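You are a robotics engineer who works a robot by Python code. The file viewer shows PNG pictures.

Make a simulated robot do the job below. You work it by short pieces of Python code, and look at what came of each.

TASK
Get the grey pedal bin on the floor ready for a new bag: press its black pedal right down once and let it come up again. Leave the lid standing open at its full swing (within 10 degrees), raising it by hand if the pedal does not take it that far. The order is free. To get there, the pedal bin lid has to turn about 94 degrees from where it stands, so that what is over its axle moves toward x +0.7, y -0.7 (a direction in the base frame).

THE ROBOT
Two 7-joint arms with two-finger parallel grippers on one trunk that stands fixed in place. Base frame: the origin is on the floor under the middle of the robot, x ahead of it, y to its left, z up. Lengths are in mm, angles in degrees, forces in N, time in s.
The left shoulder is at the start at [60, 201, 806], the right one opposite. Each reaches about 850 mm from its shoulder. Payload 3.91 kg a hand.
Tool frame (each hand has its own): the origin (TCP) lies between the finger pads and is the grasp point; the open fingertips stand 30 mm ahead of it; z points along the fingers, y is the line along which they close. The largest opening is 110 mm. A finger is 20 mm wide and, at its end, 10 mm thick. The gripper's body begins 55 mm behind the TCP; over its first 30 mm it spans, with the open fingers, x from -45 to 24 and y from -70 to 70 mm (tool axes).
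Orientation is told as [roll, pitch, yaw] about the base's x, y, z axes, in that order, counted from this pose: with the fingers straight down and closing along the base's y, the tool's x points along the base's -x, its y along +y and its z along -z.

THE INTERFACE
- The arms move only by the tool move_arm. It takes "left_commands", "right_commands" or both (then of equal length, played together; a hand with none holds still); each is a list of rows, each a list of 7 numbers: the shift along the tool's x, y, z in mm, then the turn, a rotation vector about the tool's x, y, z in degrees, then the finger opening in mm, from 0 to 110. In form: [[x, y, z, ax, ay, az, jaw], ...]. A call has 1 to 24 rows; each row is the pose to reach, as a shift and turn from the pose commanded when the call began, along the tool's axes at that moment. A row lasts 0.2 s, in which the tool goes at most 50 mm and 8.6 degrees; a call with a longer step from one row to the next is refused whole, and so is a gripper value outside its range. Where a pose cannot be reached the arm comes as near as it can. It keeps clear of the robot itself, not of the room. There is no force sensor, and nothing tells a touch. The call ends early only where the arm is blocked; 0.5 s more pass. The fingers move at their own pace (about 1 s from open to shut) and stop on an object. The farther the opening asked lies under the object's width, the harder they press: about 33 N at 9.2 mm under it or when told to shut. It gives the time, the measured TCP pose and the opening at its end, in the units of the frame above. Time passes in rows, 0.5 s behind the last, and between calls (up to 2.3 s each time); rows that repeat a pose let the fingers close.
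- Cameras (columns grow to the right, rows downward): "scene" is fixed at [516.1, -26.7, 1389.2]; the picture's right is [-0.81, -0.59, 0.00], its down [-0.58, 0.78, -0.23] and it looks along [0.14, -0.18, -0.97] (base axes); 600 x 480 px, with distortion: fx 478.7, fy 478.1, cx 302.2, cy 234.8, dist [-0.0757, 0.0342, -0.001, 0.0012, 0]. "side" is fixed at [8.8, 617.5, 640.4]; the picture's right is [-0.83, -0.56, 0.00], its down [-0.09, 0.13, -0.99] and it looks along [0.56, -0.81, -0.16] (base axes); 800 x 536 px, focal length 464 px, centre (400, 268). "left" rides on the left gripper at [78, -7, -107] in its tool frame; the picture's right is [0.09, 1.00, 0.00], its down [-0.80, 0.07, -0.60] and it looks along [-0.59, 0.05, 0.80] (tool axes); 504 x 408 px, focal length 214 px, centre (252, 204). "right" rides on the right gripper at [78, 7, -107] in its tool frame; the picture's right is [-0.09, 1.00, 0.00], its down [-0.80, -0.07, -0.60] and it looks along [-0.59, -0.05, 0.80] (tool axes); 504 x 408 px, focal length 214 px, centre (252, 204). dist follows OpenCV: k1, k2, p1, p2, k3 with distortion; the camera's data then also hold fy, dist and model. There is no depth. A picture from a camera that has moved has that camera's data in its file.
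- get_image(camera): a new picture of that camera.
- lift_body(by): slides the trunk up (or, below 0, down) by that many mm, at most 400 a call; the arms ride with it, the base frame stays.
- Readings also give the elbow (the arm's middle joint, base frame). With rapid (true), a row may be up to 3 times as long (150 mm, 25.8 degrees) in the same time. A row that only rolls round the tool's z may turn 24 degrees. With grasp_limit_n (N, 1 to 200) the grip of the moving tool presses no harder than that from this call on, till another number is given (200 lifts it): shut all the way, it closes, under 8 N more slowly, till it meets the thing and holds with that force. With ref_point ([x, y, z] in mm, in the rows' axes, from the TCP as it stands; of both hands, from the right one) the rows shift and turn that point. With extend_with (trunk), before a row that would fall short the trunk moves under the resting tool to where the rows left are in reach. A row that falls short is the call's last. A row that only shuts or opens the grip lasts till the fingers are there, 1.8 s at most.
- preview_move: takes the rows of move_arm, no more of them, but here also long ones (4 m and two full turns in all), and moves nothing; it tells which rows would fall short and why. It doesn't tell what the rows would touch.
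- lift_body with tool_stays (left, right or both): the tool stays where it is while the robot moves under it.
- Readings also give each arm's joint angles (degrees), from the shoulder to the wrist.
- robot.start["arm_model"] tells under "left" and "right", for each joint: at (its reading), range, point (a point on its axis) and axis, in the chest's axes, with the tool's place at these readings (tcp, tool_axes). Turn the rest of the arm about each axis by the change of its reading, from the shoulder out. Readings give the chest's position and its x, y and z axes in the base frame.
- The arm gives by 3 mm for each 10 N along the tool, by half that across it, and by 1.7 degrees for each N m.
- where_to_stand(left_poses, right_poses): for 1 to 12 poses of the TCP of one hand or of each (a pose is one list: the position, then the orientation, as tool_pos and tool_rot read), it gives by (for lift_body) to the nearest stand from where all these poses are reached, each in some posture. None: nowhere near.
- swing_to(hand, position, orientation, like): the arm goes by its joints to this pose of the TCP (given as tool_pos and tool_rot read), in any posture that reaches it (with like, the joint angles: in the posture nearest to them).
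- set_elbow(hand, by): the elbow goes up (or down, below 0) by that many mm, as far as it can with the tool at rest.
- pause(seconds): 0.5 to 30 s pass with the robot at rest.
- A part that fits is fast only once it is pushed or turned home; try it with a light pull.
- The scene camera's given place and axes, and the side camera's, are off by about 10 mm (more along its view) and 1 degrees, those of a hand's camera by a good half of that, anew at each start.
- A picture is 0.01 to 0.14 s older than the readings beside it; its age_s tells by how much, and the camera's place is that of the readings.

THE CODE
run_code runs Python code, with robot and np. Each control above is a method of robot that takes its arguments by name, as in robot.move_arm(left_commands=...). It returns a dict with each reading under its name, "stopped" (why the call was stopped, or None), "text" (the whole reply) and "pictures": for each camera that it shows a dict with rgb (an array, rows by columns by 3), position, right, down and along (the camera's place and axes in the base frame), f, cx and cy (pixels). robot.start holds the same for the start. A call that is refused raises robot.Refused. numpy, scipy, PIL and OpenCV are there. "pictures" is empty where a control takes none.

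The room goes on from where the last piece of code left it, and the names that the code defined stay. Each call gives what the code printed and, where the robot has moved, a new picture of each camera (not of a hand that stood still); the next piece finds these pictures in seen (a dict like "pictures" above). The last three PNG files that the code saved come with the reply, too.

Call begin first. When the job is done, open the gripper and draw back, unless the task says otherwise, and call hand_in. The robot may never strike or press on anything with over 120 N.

Request:
begin()

```text
The code runs in /workdir/runs/start0.
time: 0.0
left_tool_pos: [424.4, 134.1, 822.1]
left_tool_rot: [0.1, 0.1, 0.1]
left_grip_width: 109.7
left_joint angles: [-22.2, 18.5, -1.6, 97.1, -19.1, 72.6, 27.7]
left_elbow: [159.1, 274.3, 1119.3]
right_tool_pos: [500.0, -381.7, 775.4]
right_tool_rot: [0.0, 0.2, 0.0]
right_grip_width: 110.1
right_joint angles: [10.4, 26.4, -5.1, 77.9, -18.1, 71.3, -9.6]
right_elbow: [207.1, -329.0, 1081.2]
trunk travel left (down, up): [-250.0, 340.0]
chest position: [1.1, -0.4, 805.9]
chest axes: [[1.0, -0.0002, -0.0018], [0.0002, 1.0, 0.0005], [0.0018, -0.0005, 1.0]]
at 0 s; pictures: scene, right, left, side
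```

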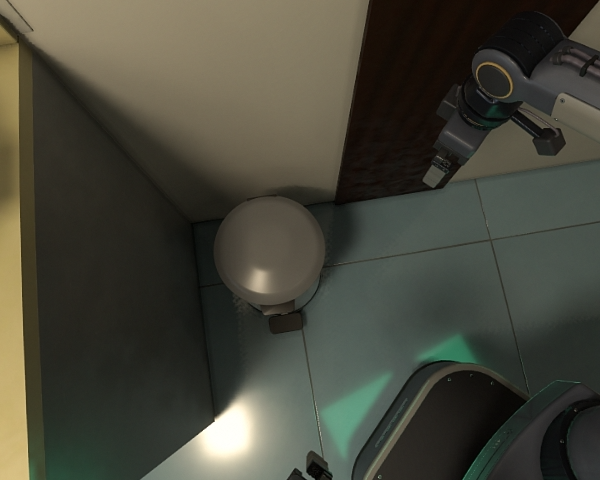

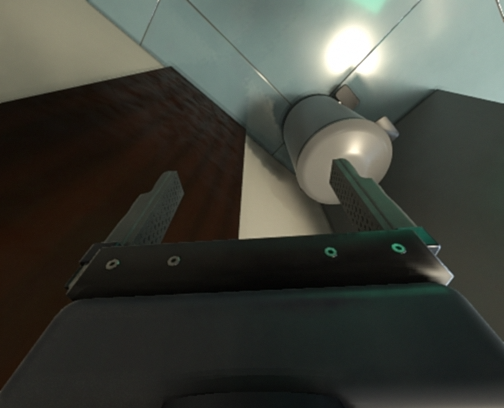

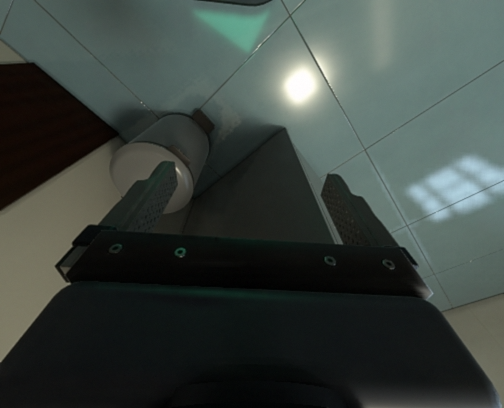

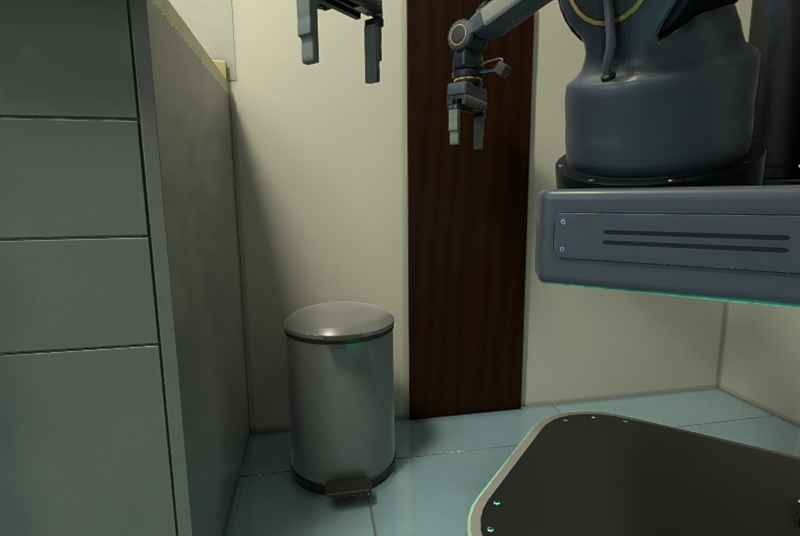

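```python
import cv2, json
from PIL import Image
st=robot.start
print(st.keys())
for k,v in st['pictures'].items():
    print(k,{a:(b if a!='rgb' else b.shape) for a,b in v.items()})
print(st['arm_model'])
def crop(pic,box,s,name):
    im=Image.fromarray(pic['rgb']).crop(box)
    im=im.resize((im.width*s,im.height*s),Image.BICUBIC)
    a=np.array(im).astype(float)/255
    a=(a**0.7*255).astype(np.uint8)
    a=np.ascontiguousarray(a)
    step=20 if s<=5 else 10
    for x in range((box[0]//step+1)*step,box[2],step):
        X=int((x-box[0]+.5)*s); cv2.line(a,(X,0),(X,8),(255,255,0),1); cv2.putText(a,str(x),(X-12,20),0,0.35,(255,255,0),1)
    for y in range((box[1]//step+1)*step,box[3],step):
        Y=int((y-box[1]+.5)*s); cv2.line(a,(0,Y),(8,Y),(255,255,0),1); cv2.putText(a,str(y),(10,Y+4),0,0.35,(255,255,0),1)
    Image.fromarray(a).save(name)
P0=st['pictures']
crop(P0['scene'],(190,180,350,350),6,'a.png')
crop(P0['side'],(260,285,420,520),5,'b.png')
crop(P0['right'],(270,70,420,220),6,'c.png')
```

```text
dict_keys(['stopped', 'text', 'time', 'left_tool_pos', 'left_tool_rot', 'left_grip_width', 'left_joint angles', 'left_elbow', 'right_tool_pos', 'right_tool_rot', 'right_grip_width', 'right_joint angles', 'right_elbow', 'trunk travel left (down, up)', 'chest position', 'chest axes', 'pictures', 'arm_model'])
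scene {'position': array([ 516.1,  -26.7, 1389.2]), 'right': array([-0.8052, -0.593 ,  0.    ]), 'down': array([-0.5773,  0.7838, -0.2287]), 'along': array([ 0.1356, -0.1841, -0.9735]), 'f': 478.7, 'cx': 302.2, 'cy': 234.8, 'fy': 478.1, 'dist': array([-0.0757,  0.0342, -0.001 ,  0.0012,  0.    ]), 'model': 'radial', 'age_s': 0.111, 'rgb': (480, 600, 3)}
right {'position': array([ 423.3, -373.2,  881.6]), 'right': array([8.890e-02, 9.961e-01, 5.000e-04]), 'down': array([ 0.8013, -0.0718,  0.5939]), 'along': array([ 0.5915, -0.0524, -0.8046]), 'f': 213.7, 'cx': 252.0, 'cy': 204.0, 'age_s': 0.034, 'rgb': (408, 504, 3)}
left {'position': array([346.4, 127. , 930.2]), 'right': array([-0.0879,  0.9962,  0.0014]), 'down': array([0.8022, 0.07  , 0.5929]), 'along': array([ 0.5905,  0.0532, -0.8053]), 'f': 213.7, 'cx': 252.0, 'cy': 204.0, 'age_s': 0.028, 'rgb': (408, 504, 3)}
side {'position': array([  8.8, 617.5, 640.4]), 'right': array([-0.8252, -0.5648,  0.    ]), 'down': array([-0.0913,  0.1335, -0.9868]), 'along': array([ 0.5573, -0.8144, -0.1617]), 'f': 464.0, 'cx': 400.0, 'cy': 268.0, 'age_s': 0.109, 'rgb': (536, 800, 3)}
{'left': {'at': [-22.2, 18.49, -1.57, 97.12, -19.14, 72.63, 27.74], 'range': [[-129.0, 129.0], [-84.0, 118.0], [-147.0, 147.0], [2.0, 152.0], [-164.0, 164.0], [-115.0, 115.0], [-172.0, 172.0]], 'point': [[58.8, 146.5, -150.9], [58.5, 201.8, 0.2], [88.1, 223.4, 94.8], [157.2, 273.8, 315.4], [241.6, 229.5, 285.8], [421.0, 135.1, 223.0], [421.2, 135.1, 153.0]], 'axis': [[-0.0017, 0.3434, 0.9392], [0.3784, 0.8696, -0.3172], [-0.292, -0.2131, -0.9324], [0.3541, 0.8815, -0.3124], [-0.8455, 0.4445, 0.296], [0.4656, 0.885, 0.0008], [-0.0027, 0.0005, 1.0]], 'slides': [False, False, False, False, False, False, False], 'tcp': [421.5, 135.0, 18.0], 'tool_axes': [[-1.0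, 0.0002, -0.0027], [0.0002, 1.0, -0.0005], [0.0027, -0.0005, -1.0]]}, 'right': {'at': [10.38, 26.44, -5.06, 77.91, -18.08, 71.28, -9.63], 'range': [[-129.0, 129.0], [-84.0, 118.0], [-147.0, 147.0], [2.0, 152.0], [-164.0, 164.0], [-115.0, 115.0], [-172.0, 172.0]], 'point': [[58.8, -145.9, -150.8], [58.5, -201.0, 0.4], [102.8, -239.7, 83.0], [206.1, -330.1, 275.8], [299.4, -346.0, 244.0], [497.7, -379.7, 176.5], [497.8, -379.7, 106.5]], 'axis': [[0.0017, 0.3424, -0.9396], [0.1795, 0.9242, 0.3372], [0.4365, -0.382, 0.8146], [0.2567, 0.9206, 0.2942], [0.9346, -0.1588, -0.3183], [0.1675, 0.9859, -0.0001], [0.0027, -0.0005, -1.0]], 'slides': [False, False, False, False, False, False, False], 'tcp': [498.2, -379.8, -28.5], 'tool_axes': [[-1.0, 0.0002, -0.0027], [0.0002, 1.0, -0.0006], [0.0027, -0.0005, -1.0]]}}
at 0 s; pictures: a.png, b.png, c.png
```

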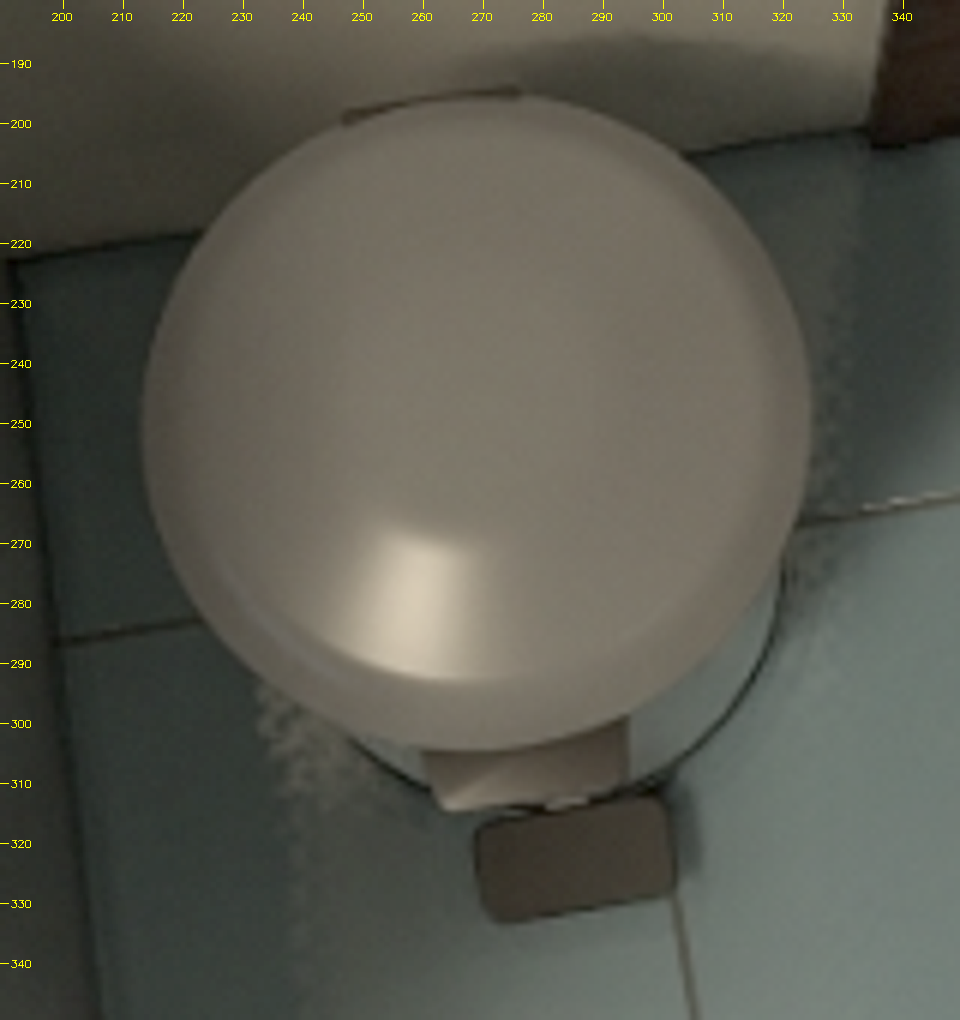

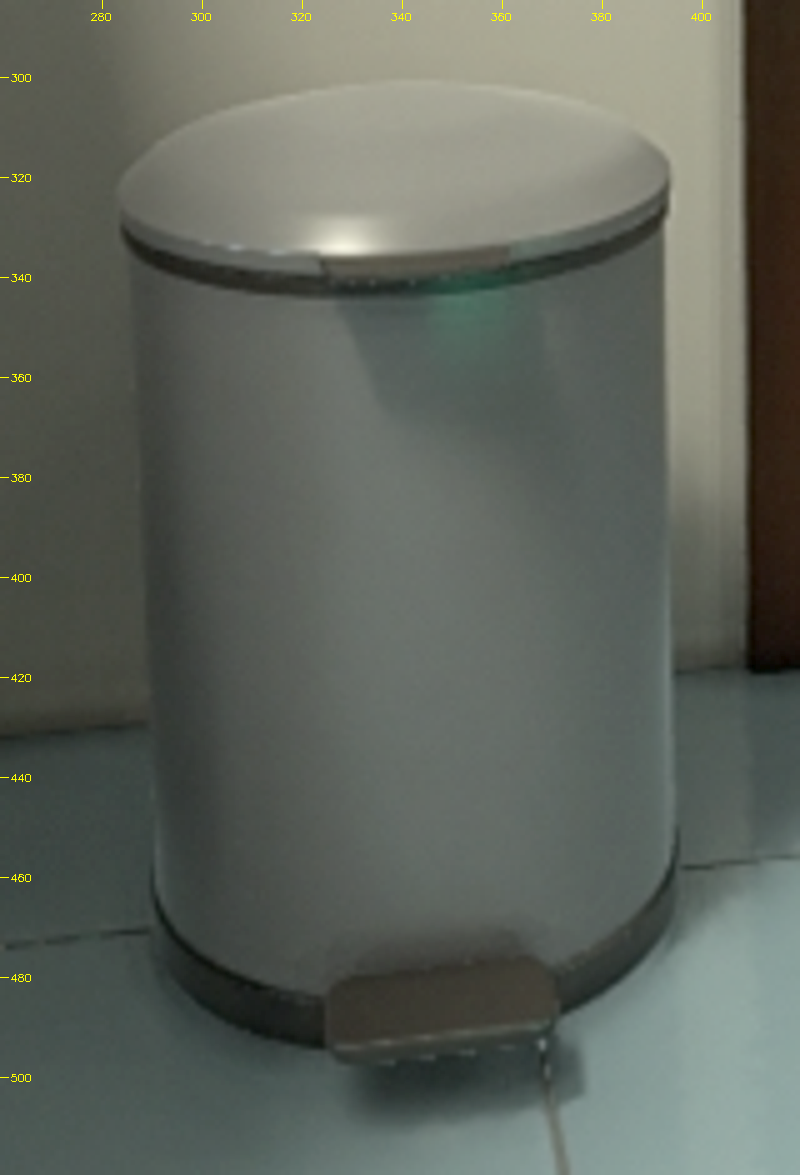

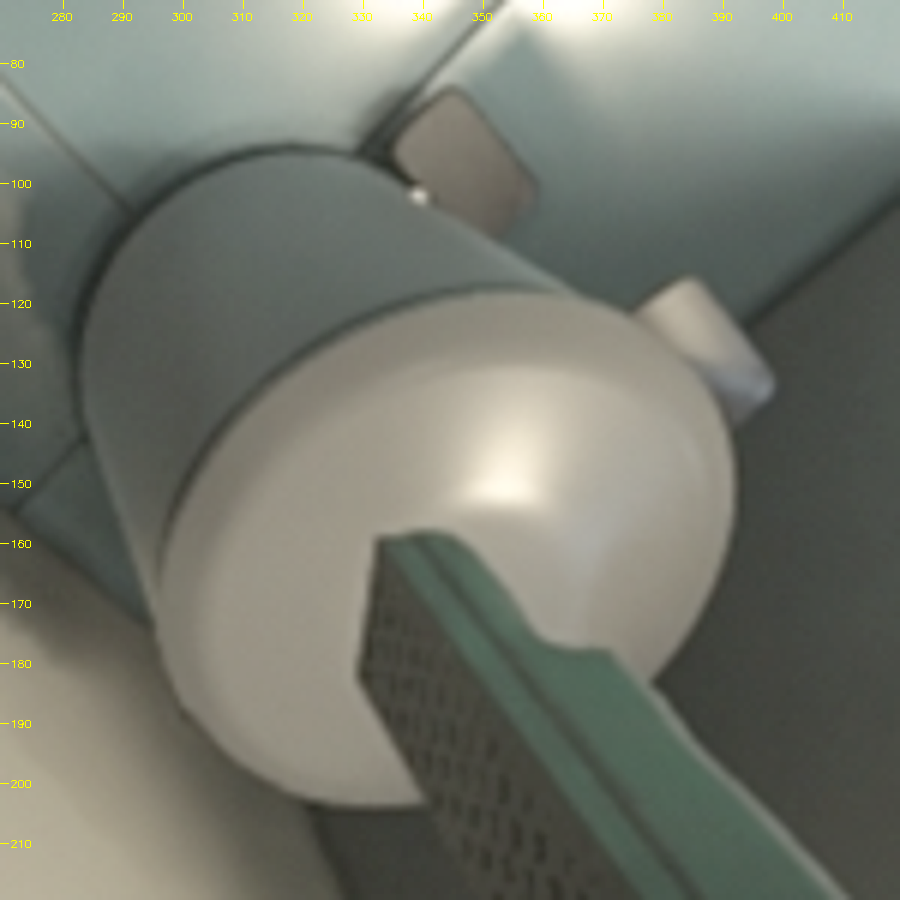

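```python
from scipy.spatial.transform import Rotation as Rot
from scipy.optimize import least_squares
np.set_printoptions(precision=1,suppress=True,linewidth=150)
def ray(p,u,v):
    fy=p.get('fy',p['f'])
    if 'dist' in p:
        K=np.array([[p['f'],0,p['cx']],[0,fy,p['cy']],[0,0,1]])
        x,y=cv2.undistortPoints(np.array([[[u,v]]],float),K,np.array(p['dist']))[0,0]
    else: x,y=(u-p['cx'])/p['f'],(v-p['cy'])/fy
    d=x*p['right']+y*p['down']+p['along']
    return np.array(p['position']),d/np.linalg.norm(d)
def proj(p,X):
    X=np.atleast_2d(X)-p['position']
    c=np.stack([X@p['right'],X@p['down'],X@p['along']],1)
    fy=p.get('fy',p['f'])
    K=np.array([[p['f'],0,p['cx']],[0,fy,p['cy']],[0,0,1]])
    return cv2.projectPoints(c.astype(float),np.zeros(3),np.zeros(3),K,np.array(p.get('dist',np.zeros(5))))[0][:,0]
def tri(*obs):
    A=np.zeros((3,3));b=np.zeros(3);R=[]
    for p,u,v in obs:
        o,d=ray(p,u,v);M=np.eye(3)-np.outer(d,d);A+=M;b+=M@o;R.append((o,M))
    X=np.linalg.solve(A,b)
    return X,np.array([np.linalg.norm(M@(X-o)) for o,M in R])
def onz(p,u,v,z):
    o,d=ray(p,u,v);return o+d*(z-o[2])/d[2]
S,D,Rr,L=P0['scene'],P0['side'],P0['right'],P0['left']
print('pedal c',tri((S,285.3,322.5),(D,348,486),(Rr,347,97.5)))
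print('pedal FL',tri((S,271.5,334),(D,326,495.5),(Rr,360,101)))
print('pedal FR',tri((S,303,328.5),(D,372,490),(Rr,345,83)))
print('tab L',tri((S,263,314.5),(D,325,340.5),(Rr,399,133.5)))
print('tab R',tri((S,294.3,310),(D,362,338),(Rr,385,115.5)))
print('corner floor',onz(S,191,223,0),onz(D,249,433,0))
print('wall floor',onz(S,335,201,0),onz(D,408,418,0))
print('cab floor',onz(S,214,421,0),onz(L,285,127,0),onz(Rr,436,90,0))
print('door floor',onz(S,455,183,0),onz(D,521,409,0))
for z in (330,350,370):
    print(z,[onz(S,u,v,z) for u,v in [(213,250),(324.7,247),(268,195.5),(270,304.3),(247,199.5),(276,195)]])
print('base',[onz(S,u,v,z) for u,v,z in [(420,366,0),(420,366,200),(352,470,200)]])
crop(P0['left'],(100,90,230,220),6,'c.png')
```

```text
pedal c (array([596.5, -48.9,  37.2]), array([4.4, 1.9, 5. ]))
pedal FL (array([610.8,  -0.2,  38.4]), array([6.7, 2.3, 6.1]))
pedal FR (array([547.5, -64.9,  38.6]), array([4.8, 2.8, 6.8]))
tab L (array([626.9, -27.8, 352.1]), array([4.4, 2.7, 2.3]))
tab R (array([577.5, -76.7, 354.3]), array([2.8, 2.6, 4.5]))
corner floor [1001.  -120.1    0. ] [1000. -111.    0.]
wall floor [ 692.  -433.3    0. ] [ 693.  -422.9    0. ]
cab floor [591.9 282.5   0. ] [609.3 293.    0. ] [612.5 290.2   0. ]
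door floor [ 427.9 -700.6    0. ] [ 445.  -660.5    0. ]
330 [array([805.2, -78.7, 330. ]), array([ 605.9, -234.3,  330. ]), array([ 783.1, -255.4,  330. ]), array([627.4, -58.1, 330. ]), array([ 816.5, -218.9,  330. ]), array([ 768.9, -267.4,  330. ])]
350 [array([799.8, -77.8, 350. ]), array([ 604.2, -230.4,  350. ]), array([ 778.1, -251.1,  350. ]), array([625.3, -57.5, 350. ]), array([ 810.8, -215.2,  350. ]), array([ 764.1, -262.9,  350. ])]
370 [array([794.3, -76.8, 370. ]), array([ 602.5, -226.5,  370. ]), array([ 773. , -246.8,  370. ]), array([623.2, -56.9, 370. ]), array([ 805.1, -211.6,  370. ]), array([ 759.4, -258.3,  370. ])]
base [array([ 215.4, -179.5,    0. ]), array([ 258.7, -157.5,  200. ]), array([255. , 133.1, 200. ])]
at 0 s; pictures: c.png
```

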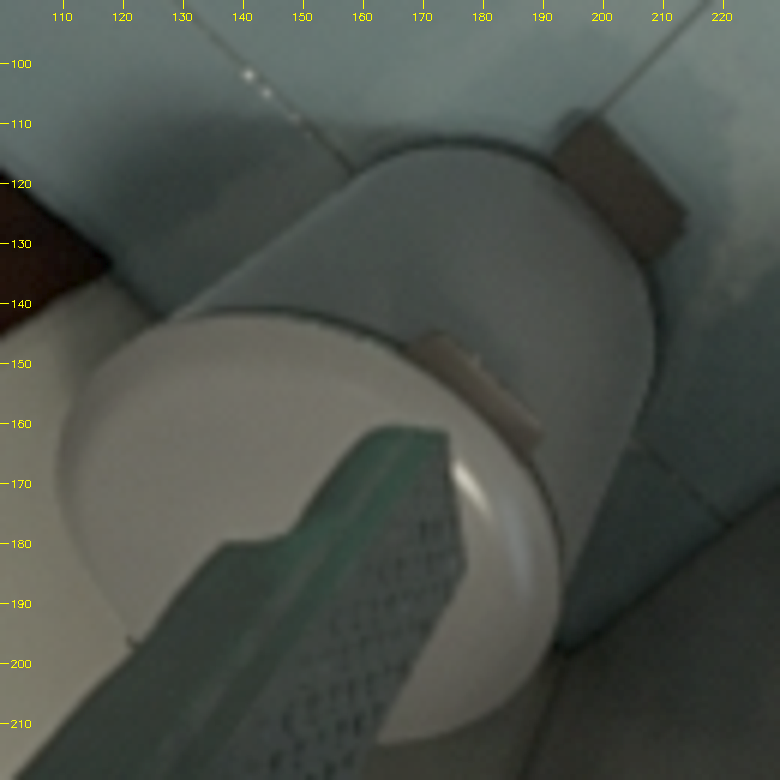

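```python
R0=np.diag([-1.,1,-1])
def RM(rpy): return Rot.from_euler('xyz',rpy,degrees=True).as_matrix()@R0
def RPY(R): return Rot.from_matrix(R@R0.T).as_euler('xyz',degrees=True)
C=np.array([702.,-154,0]); F=np.array([-1,1,0])/2**.5; LL=np.array([1,1,0])/2**.5; Z=np.array([0,0,1.])
def B(f,l,z): return C+f*F+l*LL+z*Z
def toB(X): X=np.array(X)-C; return np.array([X@F,X@LL,X[2]])
last=st
cmd={}
def sync(r,hands=('left','right')):
    for h in hands: cmd[h]=[np.array(r[h+'_tool_pos'],float),RM(r[h+'_tool_rot'])]
sync(st); jaw={'left':110,'right':110}
def rows_for(h,wps,step=30,ang=6,j=None):
    p0,Rc=cmd[h]; p,R=p0,Rc; rows=[]
    j=jaw[h] if j is None else j
    for q,Q in wps:
        q=np.array(q,float); Q=RM(Q) if np.ndim(Q)==1 else Q
        rv=Rot.from_matrix(R.T@Q).as_rotvec()
        n=int(max(1,np.ceil(np.linalg.norm(q-p)/step),np.ceil(np.degrees(np.linalg.norm(rv))/ang)))
        for i in range(1,n+1):
            pi=p+(q-p)*i/n; Ri=R@Rot.from_rotvec(rv*i/n).as_matrix()
            rows.append((pi,Ri))
        p,R=q,Q
    return rows
def rel(h,rows,j):
    p0,Rc=cmd[h]
    return [[*map(float,Rc.T@(p-p0)),*map(float,Rot.from_matrix(Rc.T@R).as_rotvec(degrees=True)),float(j)] for p,R in rows]
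def show(r,h):
    print('t',r['time'],h,r[h+'_tool_pos'],r[h+'_tool_rot'],'w',r[h+'_grip_width'],'B',toB(r[h+'_tool_pos']),'err',np.array(r[h+'_tool_pos'])-cmd[h][0],'elb',r[h+'_elbow'],'q',r[h+'_joint angles'],'chest',r['chest position'],'stop',r['stopped'])
def go(h,wps,step=30,ang=6,j=None,**kw):
    global last
    if j is not None: jaw[h]=j
    rows=rows_for(h,wps,step,ang)
    for k in range(0,len(rows),24):
        ch=rows[k:k+24]
        r=robot.move_arm(**{h+'_commands':rel(h,ch,jaw[h])},**kw); last=r
        cmd[h]=[ch[-1][0],ch[-1][1]]
        if r['stopped']:
            print(r['text']); sync(r,(h,)); break
    show(r,h); return r
def prev(h,wps,step=60,ang=15):
    rows=rows_for(h,wps,step,ang)
    print(robot.preview_move(**{h+'_commands':rel(h,rows,jaw[h])})['text'])
def tcp_from_tip(tip,rpy): return np.array(tip)-30*RM(rpy)[:,2]
o=[0,-20,-45]
print(robot.where_to_stand(left_poses=[[*tcp_from_tip(B(158,0,z),o),*o] for z in (0,100,200)])['text'])
print(robot.where_to_stand(right_poses=[[*tcp_from_tip(B(158,0,z),o),*o] for z in (0,100,200)])['text'])
o2=[0,-80,-45]
print(robot.where_to_stand(left_poses=[[*tcp_from_tip(B(f,0,z),o2),*o2] for f,z in ((140,340),(60,520),(-130,590))])['text'])
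```

```text
by: None
by: None
by: None
at 0 s; pictures: scene, side
```

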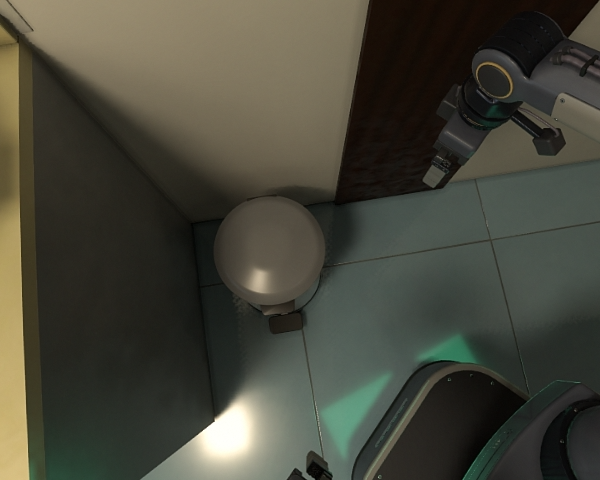

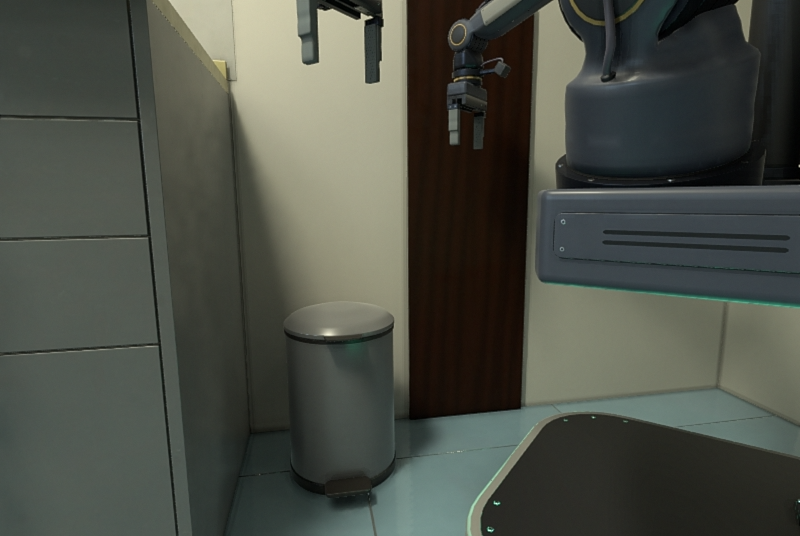

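```python
AM=st['arm_model']
def fk(h,q,chest):
    m=AM[h]; R=np.eye(3); t=np.zeros(3); pts=[]
    for i in range(7):
        a=np.array(m['axis'][i]);a=a/np.linalg.norm(a);p=np.array(m['point'][i])
        pts.append(R@p+t+chest)
        Ri=Rot.from_rotvec(a*np.radians(q[i]-m['at'][i])).as_matrix()
        t=R@(p-Ri@p)+t; R=R@Ri
    return R@np.array(m['tcp'])+t+chest, R@np.array(m['tool_axes']).T, np.array(pts)
def ik(h,pos,R,chest,q0=None,w=0.02):
    m=AM[h]; lo,hi=np.array(m['range']).T; q0=np.array(m['at'] if q0 is None else q0)
    def f(q):
        p,Q,_=fk(h,q,chest); return np.r_[p-pos,3*Rot.from_matrix(Q.T@R).as_rotvec(degrees=True),w*(q-q0)]
    s=least_squares(f,np.clip(q0,lo+1,hi-1),bounds=(lo,hi)); return s.x,np.linalg.norm(s.fun[:6])
ch=np.array([1,0,556.])
for h in ('left','right'):
  for o in ([0,-20,-45],[0,-35,-45],[0,-35,-20],[0,-35,0],[0,-45,-20]):
    for z in (10,60):
        p=tcp_from_tip(B(158,0,z),o)
        q,e=ik(h,p,RM(o),ch)
        print(h,o,z,robot.where_to_stand(**{h+'_poses':[[*p,*o]]})['text'],q,round(e,1))
```

```text
left [0, -20, -45] 10 by: None [ -5.2 107.3   5.6  43.1 -37.1  19.4 -10.5] 0.0
left [0, -20, -45] 60 by: -200.0 [ -7.4  98.2   4.5  54.  -39.2  18.2  -4.8] 0.0
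left [0, -35, -45] 10 by: -200.0 [ -1.5 105.8   1.6  53.6 -49.2  -5.2   1.3] 0.0
left [0, -35, -45] 60 by: -200.0 [ -6.3  97.1  -2.6  64.  -43.4  -7.8   2.1] 0.0
left [0, -35, -20] 10 by: -200.0 [-26.9 111.7 -28.7  56.7  -1.9 -12.2  19.4] 0.0
left [0, -35, -20] 60 by: -200.0 [-29.8 103.2 -27.   66.8  -3.3 -13.5  19.1] 0.0
left [0, -35, 0] 10 by: None [-25.4 112.  -17.1  52.1  73.  -19.  -46.9] 0.1
left [0, -35, 0] 60 by: -200.0 [-44.8 112.4 -43.3  62.6   7.9  -1.7  50. ] 0.0
left [0, -45, -20] 10 by: None [-24.4 113.6 -25.   59.2   9.  -27.6   4.8] 0.0
left [0, -45, -20] 60 by: -200.0 [-28.3 105.4 -24.7  69.9   7.2 -29.1   7.2] 0.0
right [0, -20, -45] 10 by: None [-23.3 113.3 -32.4  38.3 -11.7  33.5  87.9] 0.0
right [0, -20, -45] 60 by: -200.0 [-29.1 105.5 -34.7  50.   -4.8  30.9  83.5] 0.0
right [0, -35, -45] 10 by: None [-27.1 118.  -29.7  37.3 -41.6  38.  117.2] 0.1
right [0, -35, -45] 60 by: -200.0 [-40.  114.9 -47.4  50.2  -6.9  30.7 101.7] 0.0
right [0, -35, -20] 10 by: -200.0 [-10.4 107.9  -0.7  55.7  67.7 -36.3 -48.1] 0.1
right [0, -35, -20] 60 by: -200.0 [-15.9  99.4  -5.2  66.   71.5 -34.3 -44. ] 0.1
right [0, -35, 0] 10 by: -200.0 [-23.2 108.8 -27.9  63.1  32.7 -16.   -1.9] 0.0
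right [0, -35, 0] 60 by: -200.0 [-26.4 100.7 -27.1  72.7  28.9 -16.6   0.9] 0.0
right [0, -45, -20] 10 by: None [-12.6 112.1  -2.6  55.4  56.4 -44.9 -34.4] 0.0
right [0, -45, -20] 60 by: -200.0 [-19.3 103.7  -7.9  66.5  60.9 -42.8 -29.1] 0.0
at 0 s; pictures: scene, side
```

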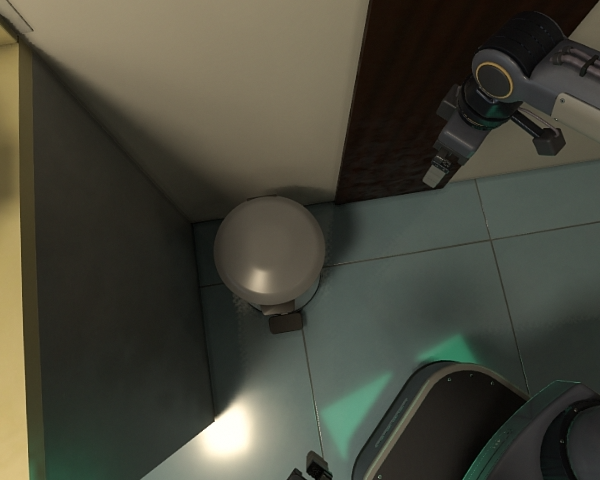

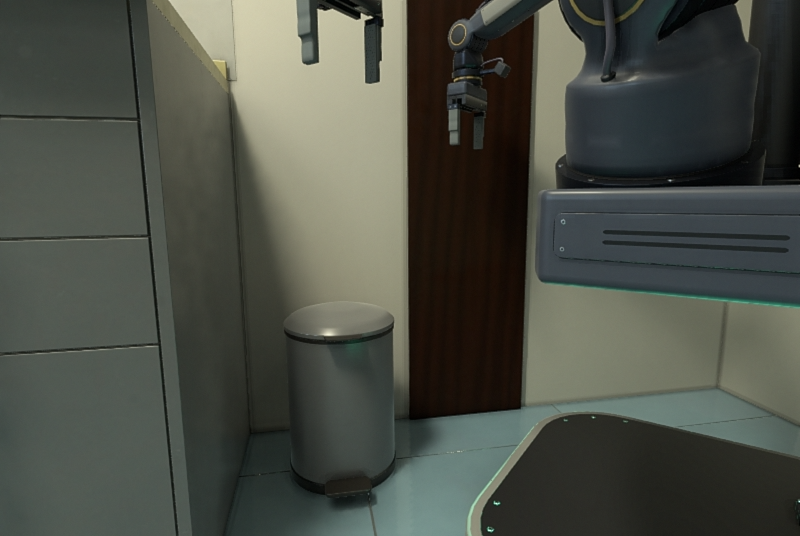

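```python
r=robot.lift_body(by=-250); print(r['text']); sync(r)
o=[0,-20,-45]
prev('left',[(B(300,0,480),o),(B(260,0,300),o),(tcp_from_tip(B(158,0,100),o),o),(tcp_from_tip(B(158,0,-5),o),o)])
r=go('left',[(B(300,0,480),o)])
```

```text
time: 3.6
left_tool_pos: [424.8, 134.2, 573.8]
left_tool_rot: [0.2, 0.1, 0.1]
left_grip_width: 109.7
left_joint angles: [-22.2, 18.7, -1.7, 97.1, -19.1, 72.5, 27.7]
left_elbow: [159.1, 272.3, 873.9]
right_tool_pos: [500.7, -380.5, 524.6]
right_tool_rot: [0.1, 0.2, 0.0]
right_grip_width: 110.1
right_joint angles: [10.3, 26.6, -5.2, 78.0, -18.0, 71.1, -9.7]
right_elbow: [209.7, -333.1, 832.2]
trunk travel left (down, up): [0.0, 590.0]
chest position: [1.4, -0.1, 557.3]
chest axes: [[1.0, 0.0, -0.0019], [0.0, 1.0, 0.0005], [0.0019, -0.0005, 1.0]]
every row is in reach
t 6.1 left [489.0, 58.7, 478.0] [-0.2, -20.2, -45.2] w 109.7 B [301.   -0.2 478. ] err [-0.9  0.6 -2. ] elb [230.8, 266.3, 841.8] q [-11.8, 30.8, 8.6, 103.2, -23.3, 36.7, -11.5] chest [1.5, -0.1, 557.3] stop None
at 6 s; pictures: scene, right, left, side
```

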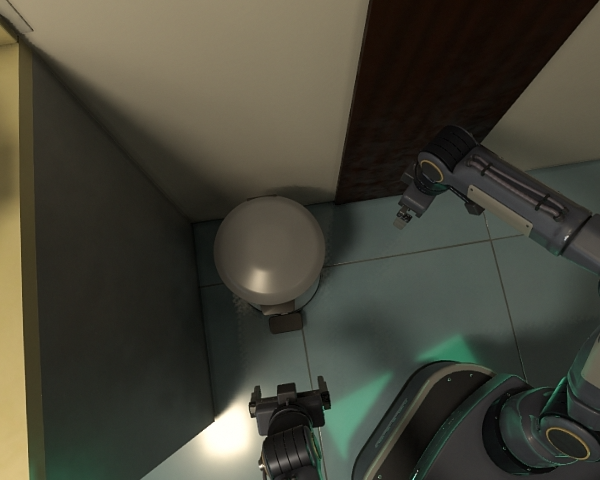

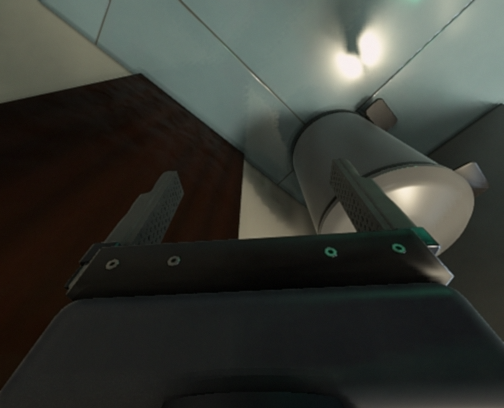

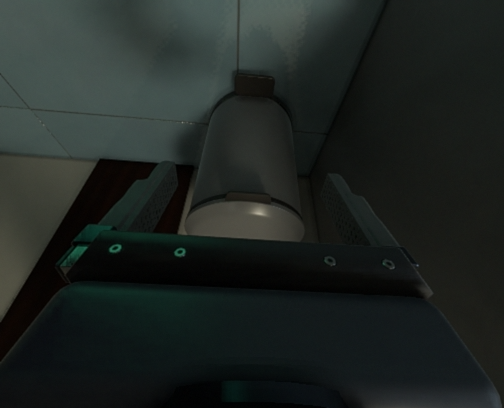

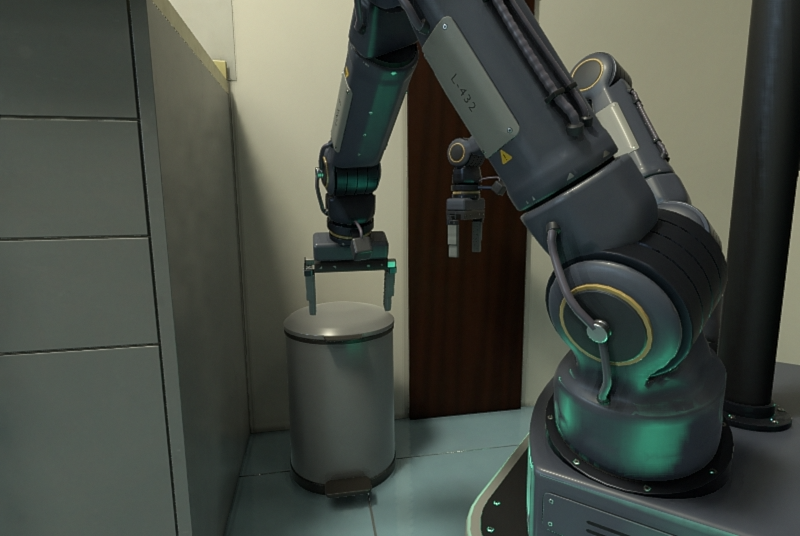

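```python
LP=[seen['left']]
r=go('left',[(B(230,0,380),o)]); LP.append(robot.get_image(camera='left')['pictures']['left'])
r=go('left',[(B(230,0,160),o)]); LP.append(robot.get_image(camera='left')['pictures']['left'])
orr=[0,-30,35]
prev('right',[(B(90,-290,330),orr)])
crop(LP[0],(170,60,330,240),5,'a.png')
crop(LP[1],(150,20,350,240),5,'b.png')
crop(LP[2],(170,60,340,240),5,'c.png')
```

```text
t 7.6 left [538.0, 6.4, 378.9] [-0.2, -20.2, -45.2] w 109.7 B [229.4  -2.5 378.9] err [-1.4 -2.2 -1.1] elb [315.8, 211.0, 782.1] q [-15.4, 50.9, 4.0, 92.2, -27.0, 27.6, -7.0] chest [1.7, -0.2, 557.3] stop None
t 9.7 left [536.6, 7.4, 159.5] [-0.2, -20.1, -45.2] w 109.7 B [231.1  -2.8 159.5] err [-2.8 -1.2 -0.5] elb [388.1, 154.4, 633.5] q [-11.8, 80.8, -4.7, 81.0, -30.5, 6.2, -6.1] chest [1.7, -0.3, 557.3] stop None
every row is in reach
at 10 s; pictures: scene, left, side, a.png, b.png, c.png
```

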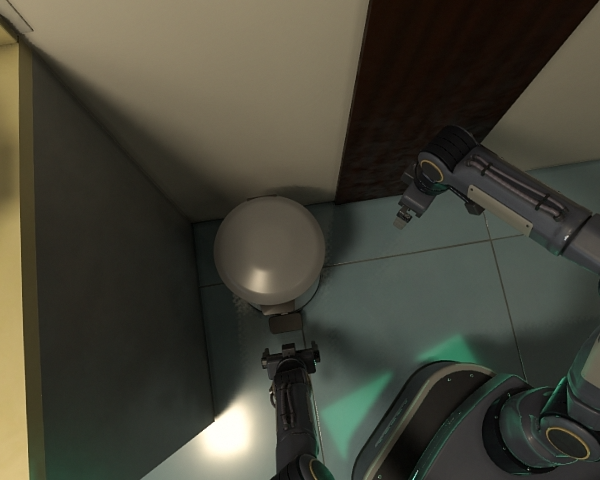

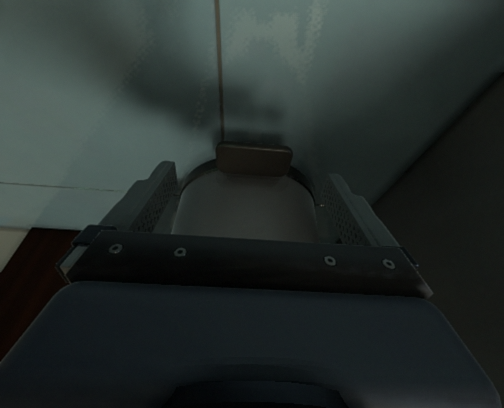

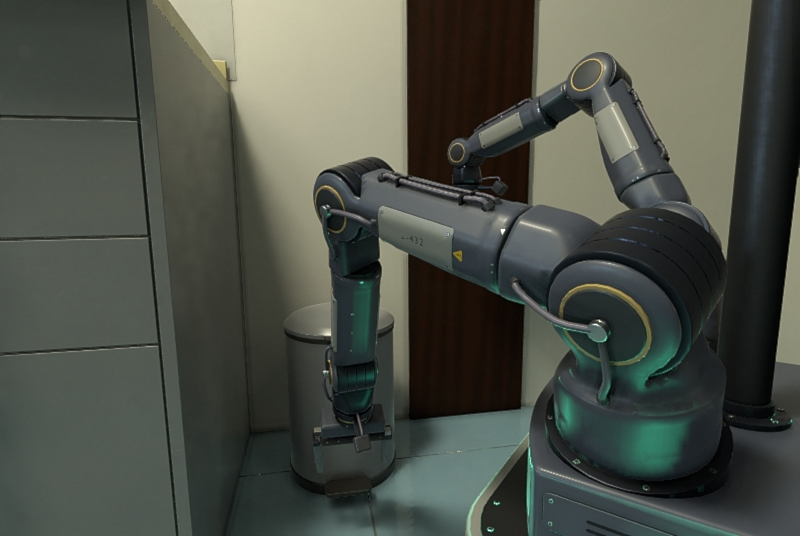

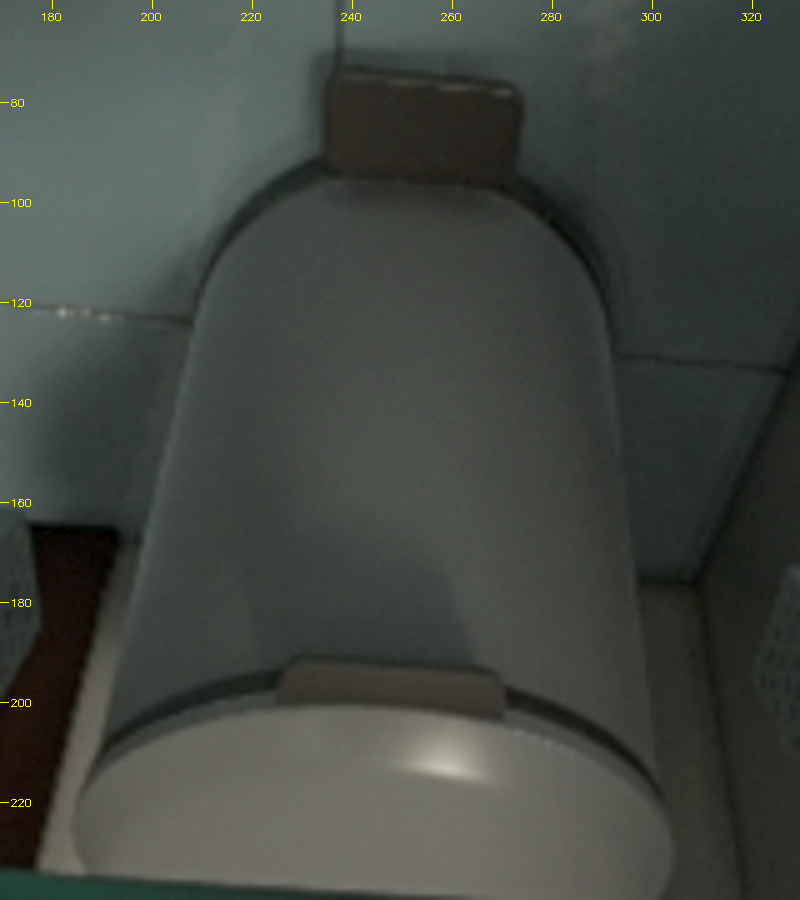

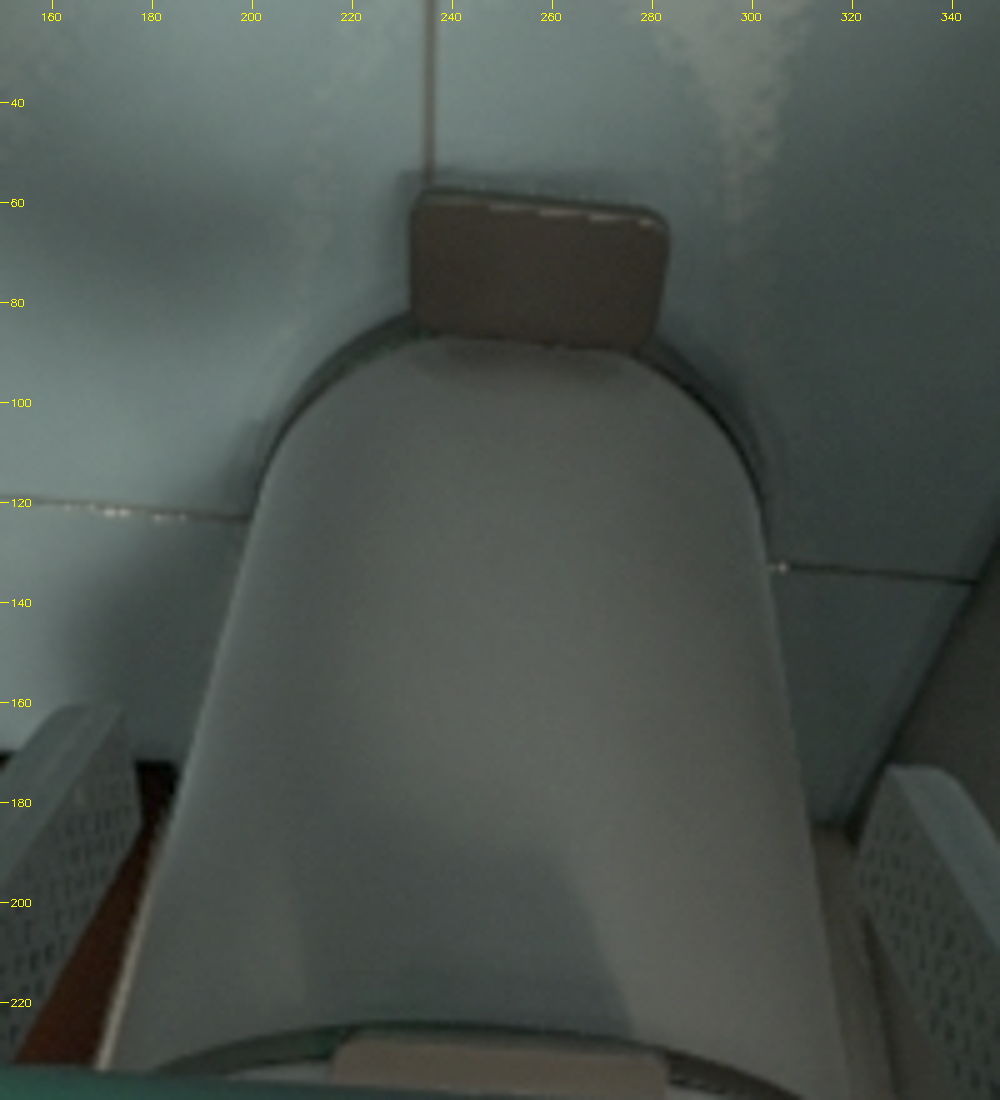

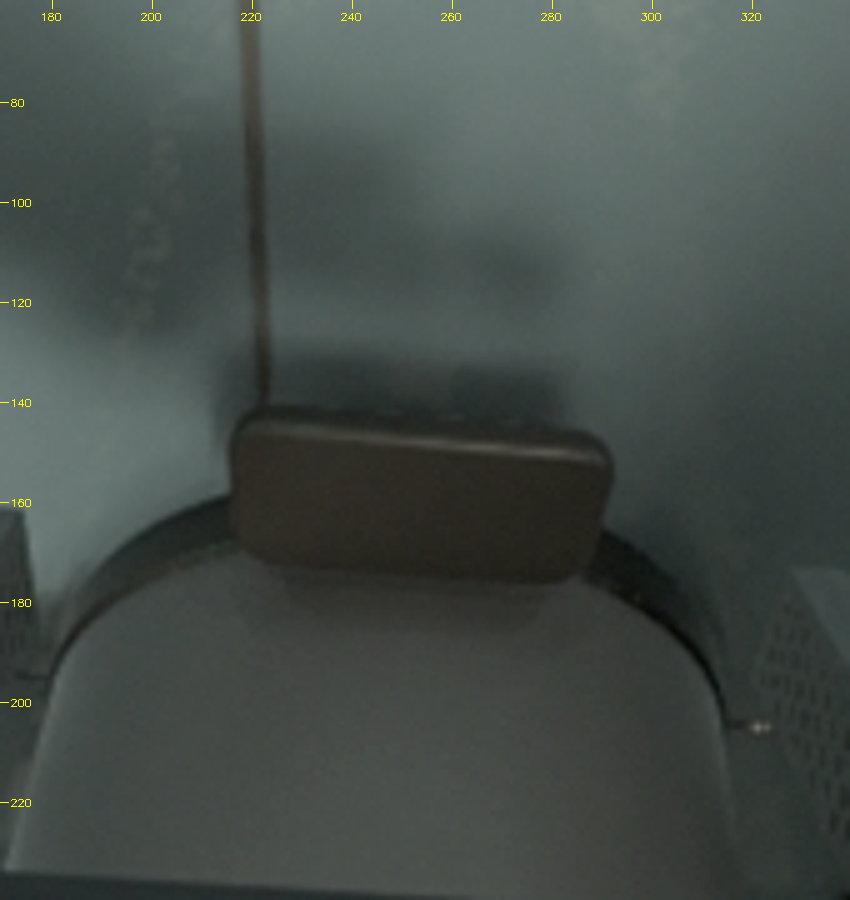

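```python
def T(*o):
    X,e=tri(*o); return toB(X),e
print('pedal front mid',T((LP[0],254.7,76.2),(LP[1],258,61.5),(LP[2],254,147.8)))
print('pedal back mid',T((LP[0],253.5,95.5),(LP[1],256,88.3),(LP[2],252.5,174.5)))
print('pedal side R',T((LP[0],234.6,84),(LP[1],232,72),(LP[2],216,157)))
print('pedal side L',T((LP[0],273.8,87),(LP[1],282,76.5),(LP[2],291,163)))
print('tab R',T((LP[0],227.5,191.7),(LP[1],218.5,227.3),(Rr,385,115.5),(L,172.5,144.5)))
print('tab L',T((LP[0],269.5,194.5),(LP[1],282.5,231),(Rr,399,133.5),(L,190,162)))
print('tab R',T((LP[0],227.5,191.7),(LP[1],218.5,227.3)))
print('tab L',T((LP[0],269.5,194.5),(LP[1],282.5,231)))
print('corner',T((LP[0],309,176),(LP[1],319.5,186),(L,193,198)))
r=go('left',[(B(230,0,160),o)],j=0)
r=go('right',[(B(90,-290,330),orr)])
```

```text
pedal front mid (array([160.1,   0.3,  31.9]), array([1.1, 0.6, 0.7]))
pedal back mid (array([114.9,   1.6,  35.2]), array([1.1, 0.3, 1.2]))
pedal side R (array([136.3, -46.8,  28.8]), array([1. , 1.1, 0.4]))
pedal side L (array([140.8,  48.7,  34.1]), array([1.4, 1. , 2.4]))
tab R (array([142.4, -30.1, 356.3]), array([2.3, 2. , 0.7, 3.6]))
tab L (array([140.5,  35.7, 355.4]), array([2.3, 2.2, 1.4, 4. ]))
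tab R (array([137.2, -32.7, 352.8]), array([0.1, 0.1]))
tab L (array([138.9,  34.1, 353.2]), array([0.3, 0.3]))
corner (array([-194.3,  238.8,   10.8]), array([2.2, 1.8, 0.7]))
t 11.3 left [536.6, 7.0, 159.5] [-0.2, -19.8, -45.2] w 0.1 B [230.8  -3.1 159.5] err [-2.8 -1.6 -0.5] elb [387.5, 155.0, 634.3] q [-11.9, 80.8, -4.6, 80.8, -30.4, 6.8, -6.1] chest [1.8, -0.3, 557.3] stop None
t 13.9 right [434.9, -294.9, 331.6] [-0.3, -30.2, 35.1] w 110.1 B [  89.2 -288.5  331.6] err [1.6 0.5 1.6] elb [192.0, -425.9, 769.1] q [45.8, 34.8, 20.9, 119.3, -11.2, 5.5, -59.2] chest [1.6, -0.3, 557.3] stop None
at 14 s; pictures: scene, right, left, side
```

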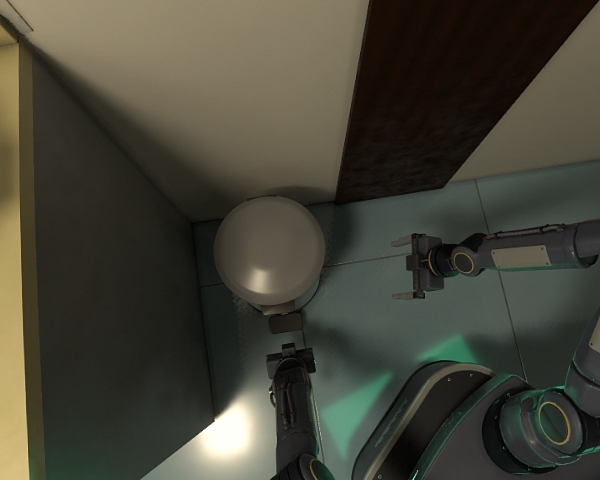

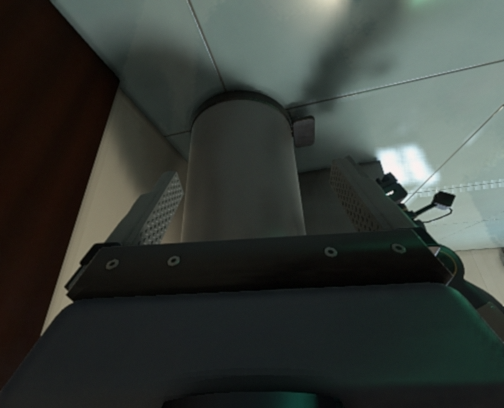

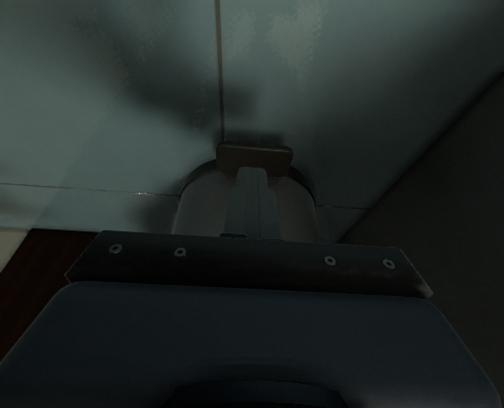

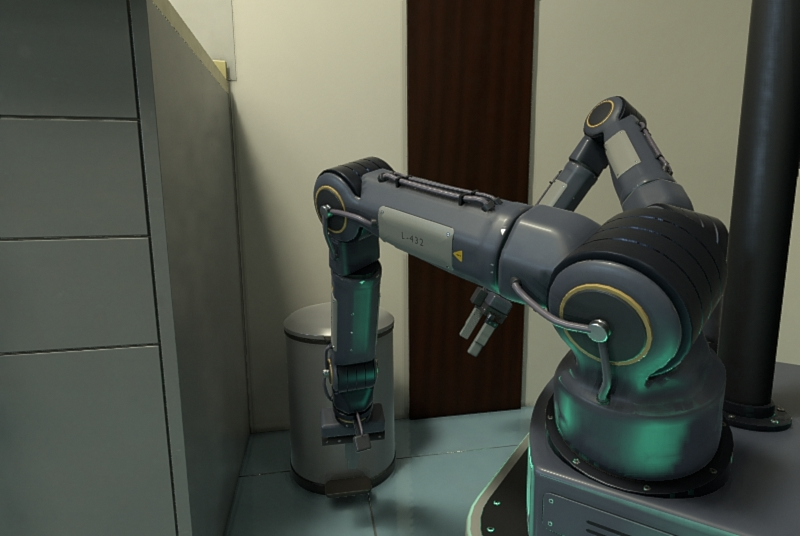

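```python
RP=[seen['right']]
orr=[0,-35,40]
prev('right',[(B(140,-200,130),orr)])
r=go('right',[(B(140,-200,130),orr)])
r=go('left',[(tcp_from_tip(B(148,2,70),o),o)],step=20)
RP.append(robot.get_image(camera='right')['pictures']['right']); LP.append(robot.get_image(camera='left')['pictures']['left'])
crop(RP[-1],(150,100,350,240),5,'a.png')
crop(LP[-1],(150,60,350,240),5,'b.png')
crop(RP[0],(250,80,350,170),8,'c.png')
```

```text
every row is in reach
t 16.0 right [460.5, -197.5, 132.7] [-0.5, -35.1, 40.0] w 110.1 B [ 140.  -201.5  132.7] err [-1.1 -1.1  2.7] elb [315.5, -419.9, 570.5] q [38.3, 75.2, 13.5, 102.2, -18.8, -17.3, -62.8] chest [1.8, -0.3, 557.3] stop None
t 17.5 left [590.6, -42.2, 98.9] [-0.2, -19.7, -45.2] w 0.1 B [157.8   0.3  98.9] err [-0.9 -1.5  0.7] elb [390.4, 133.4, 533.3] q [-9.5, 97.5, 2.1, 52.8, -30.2, 19.2, -10.9] chest [1.8, -0.3, 557.3] stop None
at 17 s; pictures: scene, right, left, side, a.png, b.png, c.png
```

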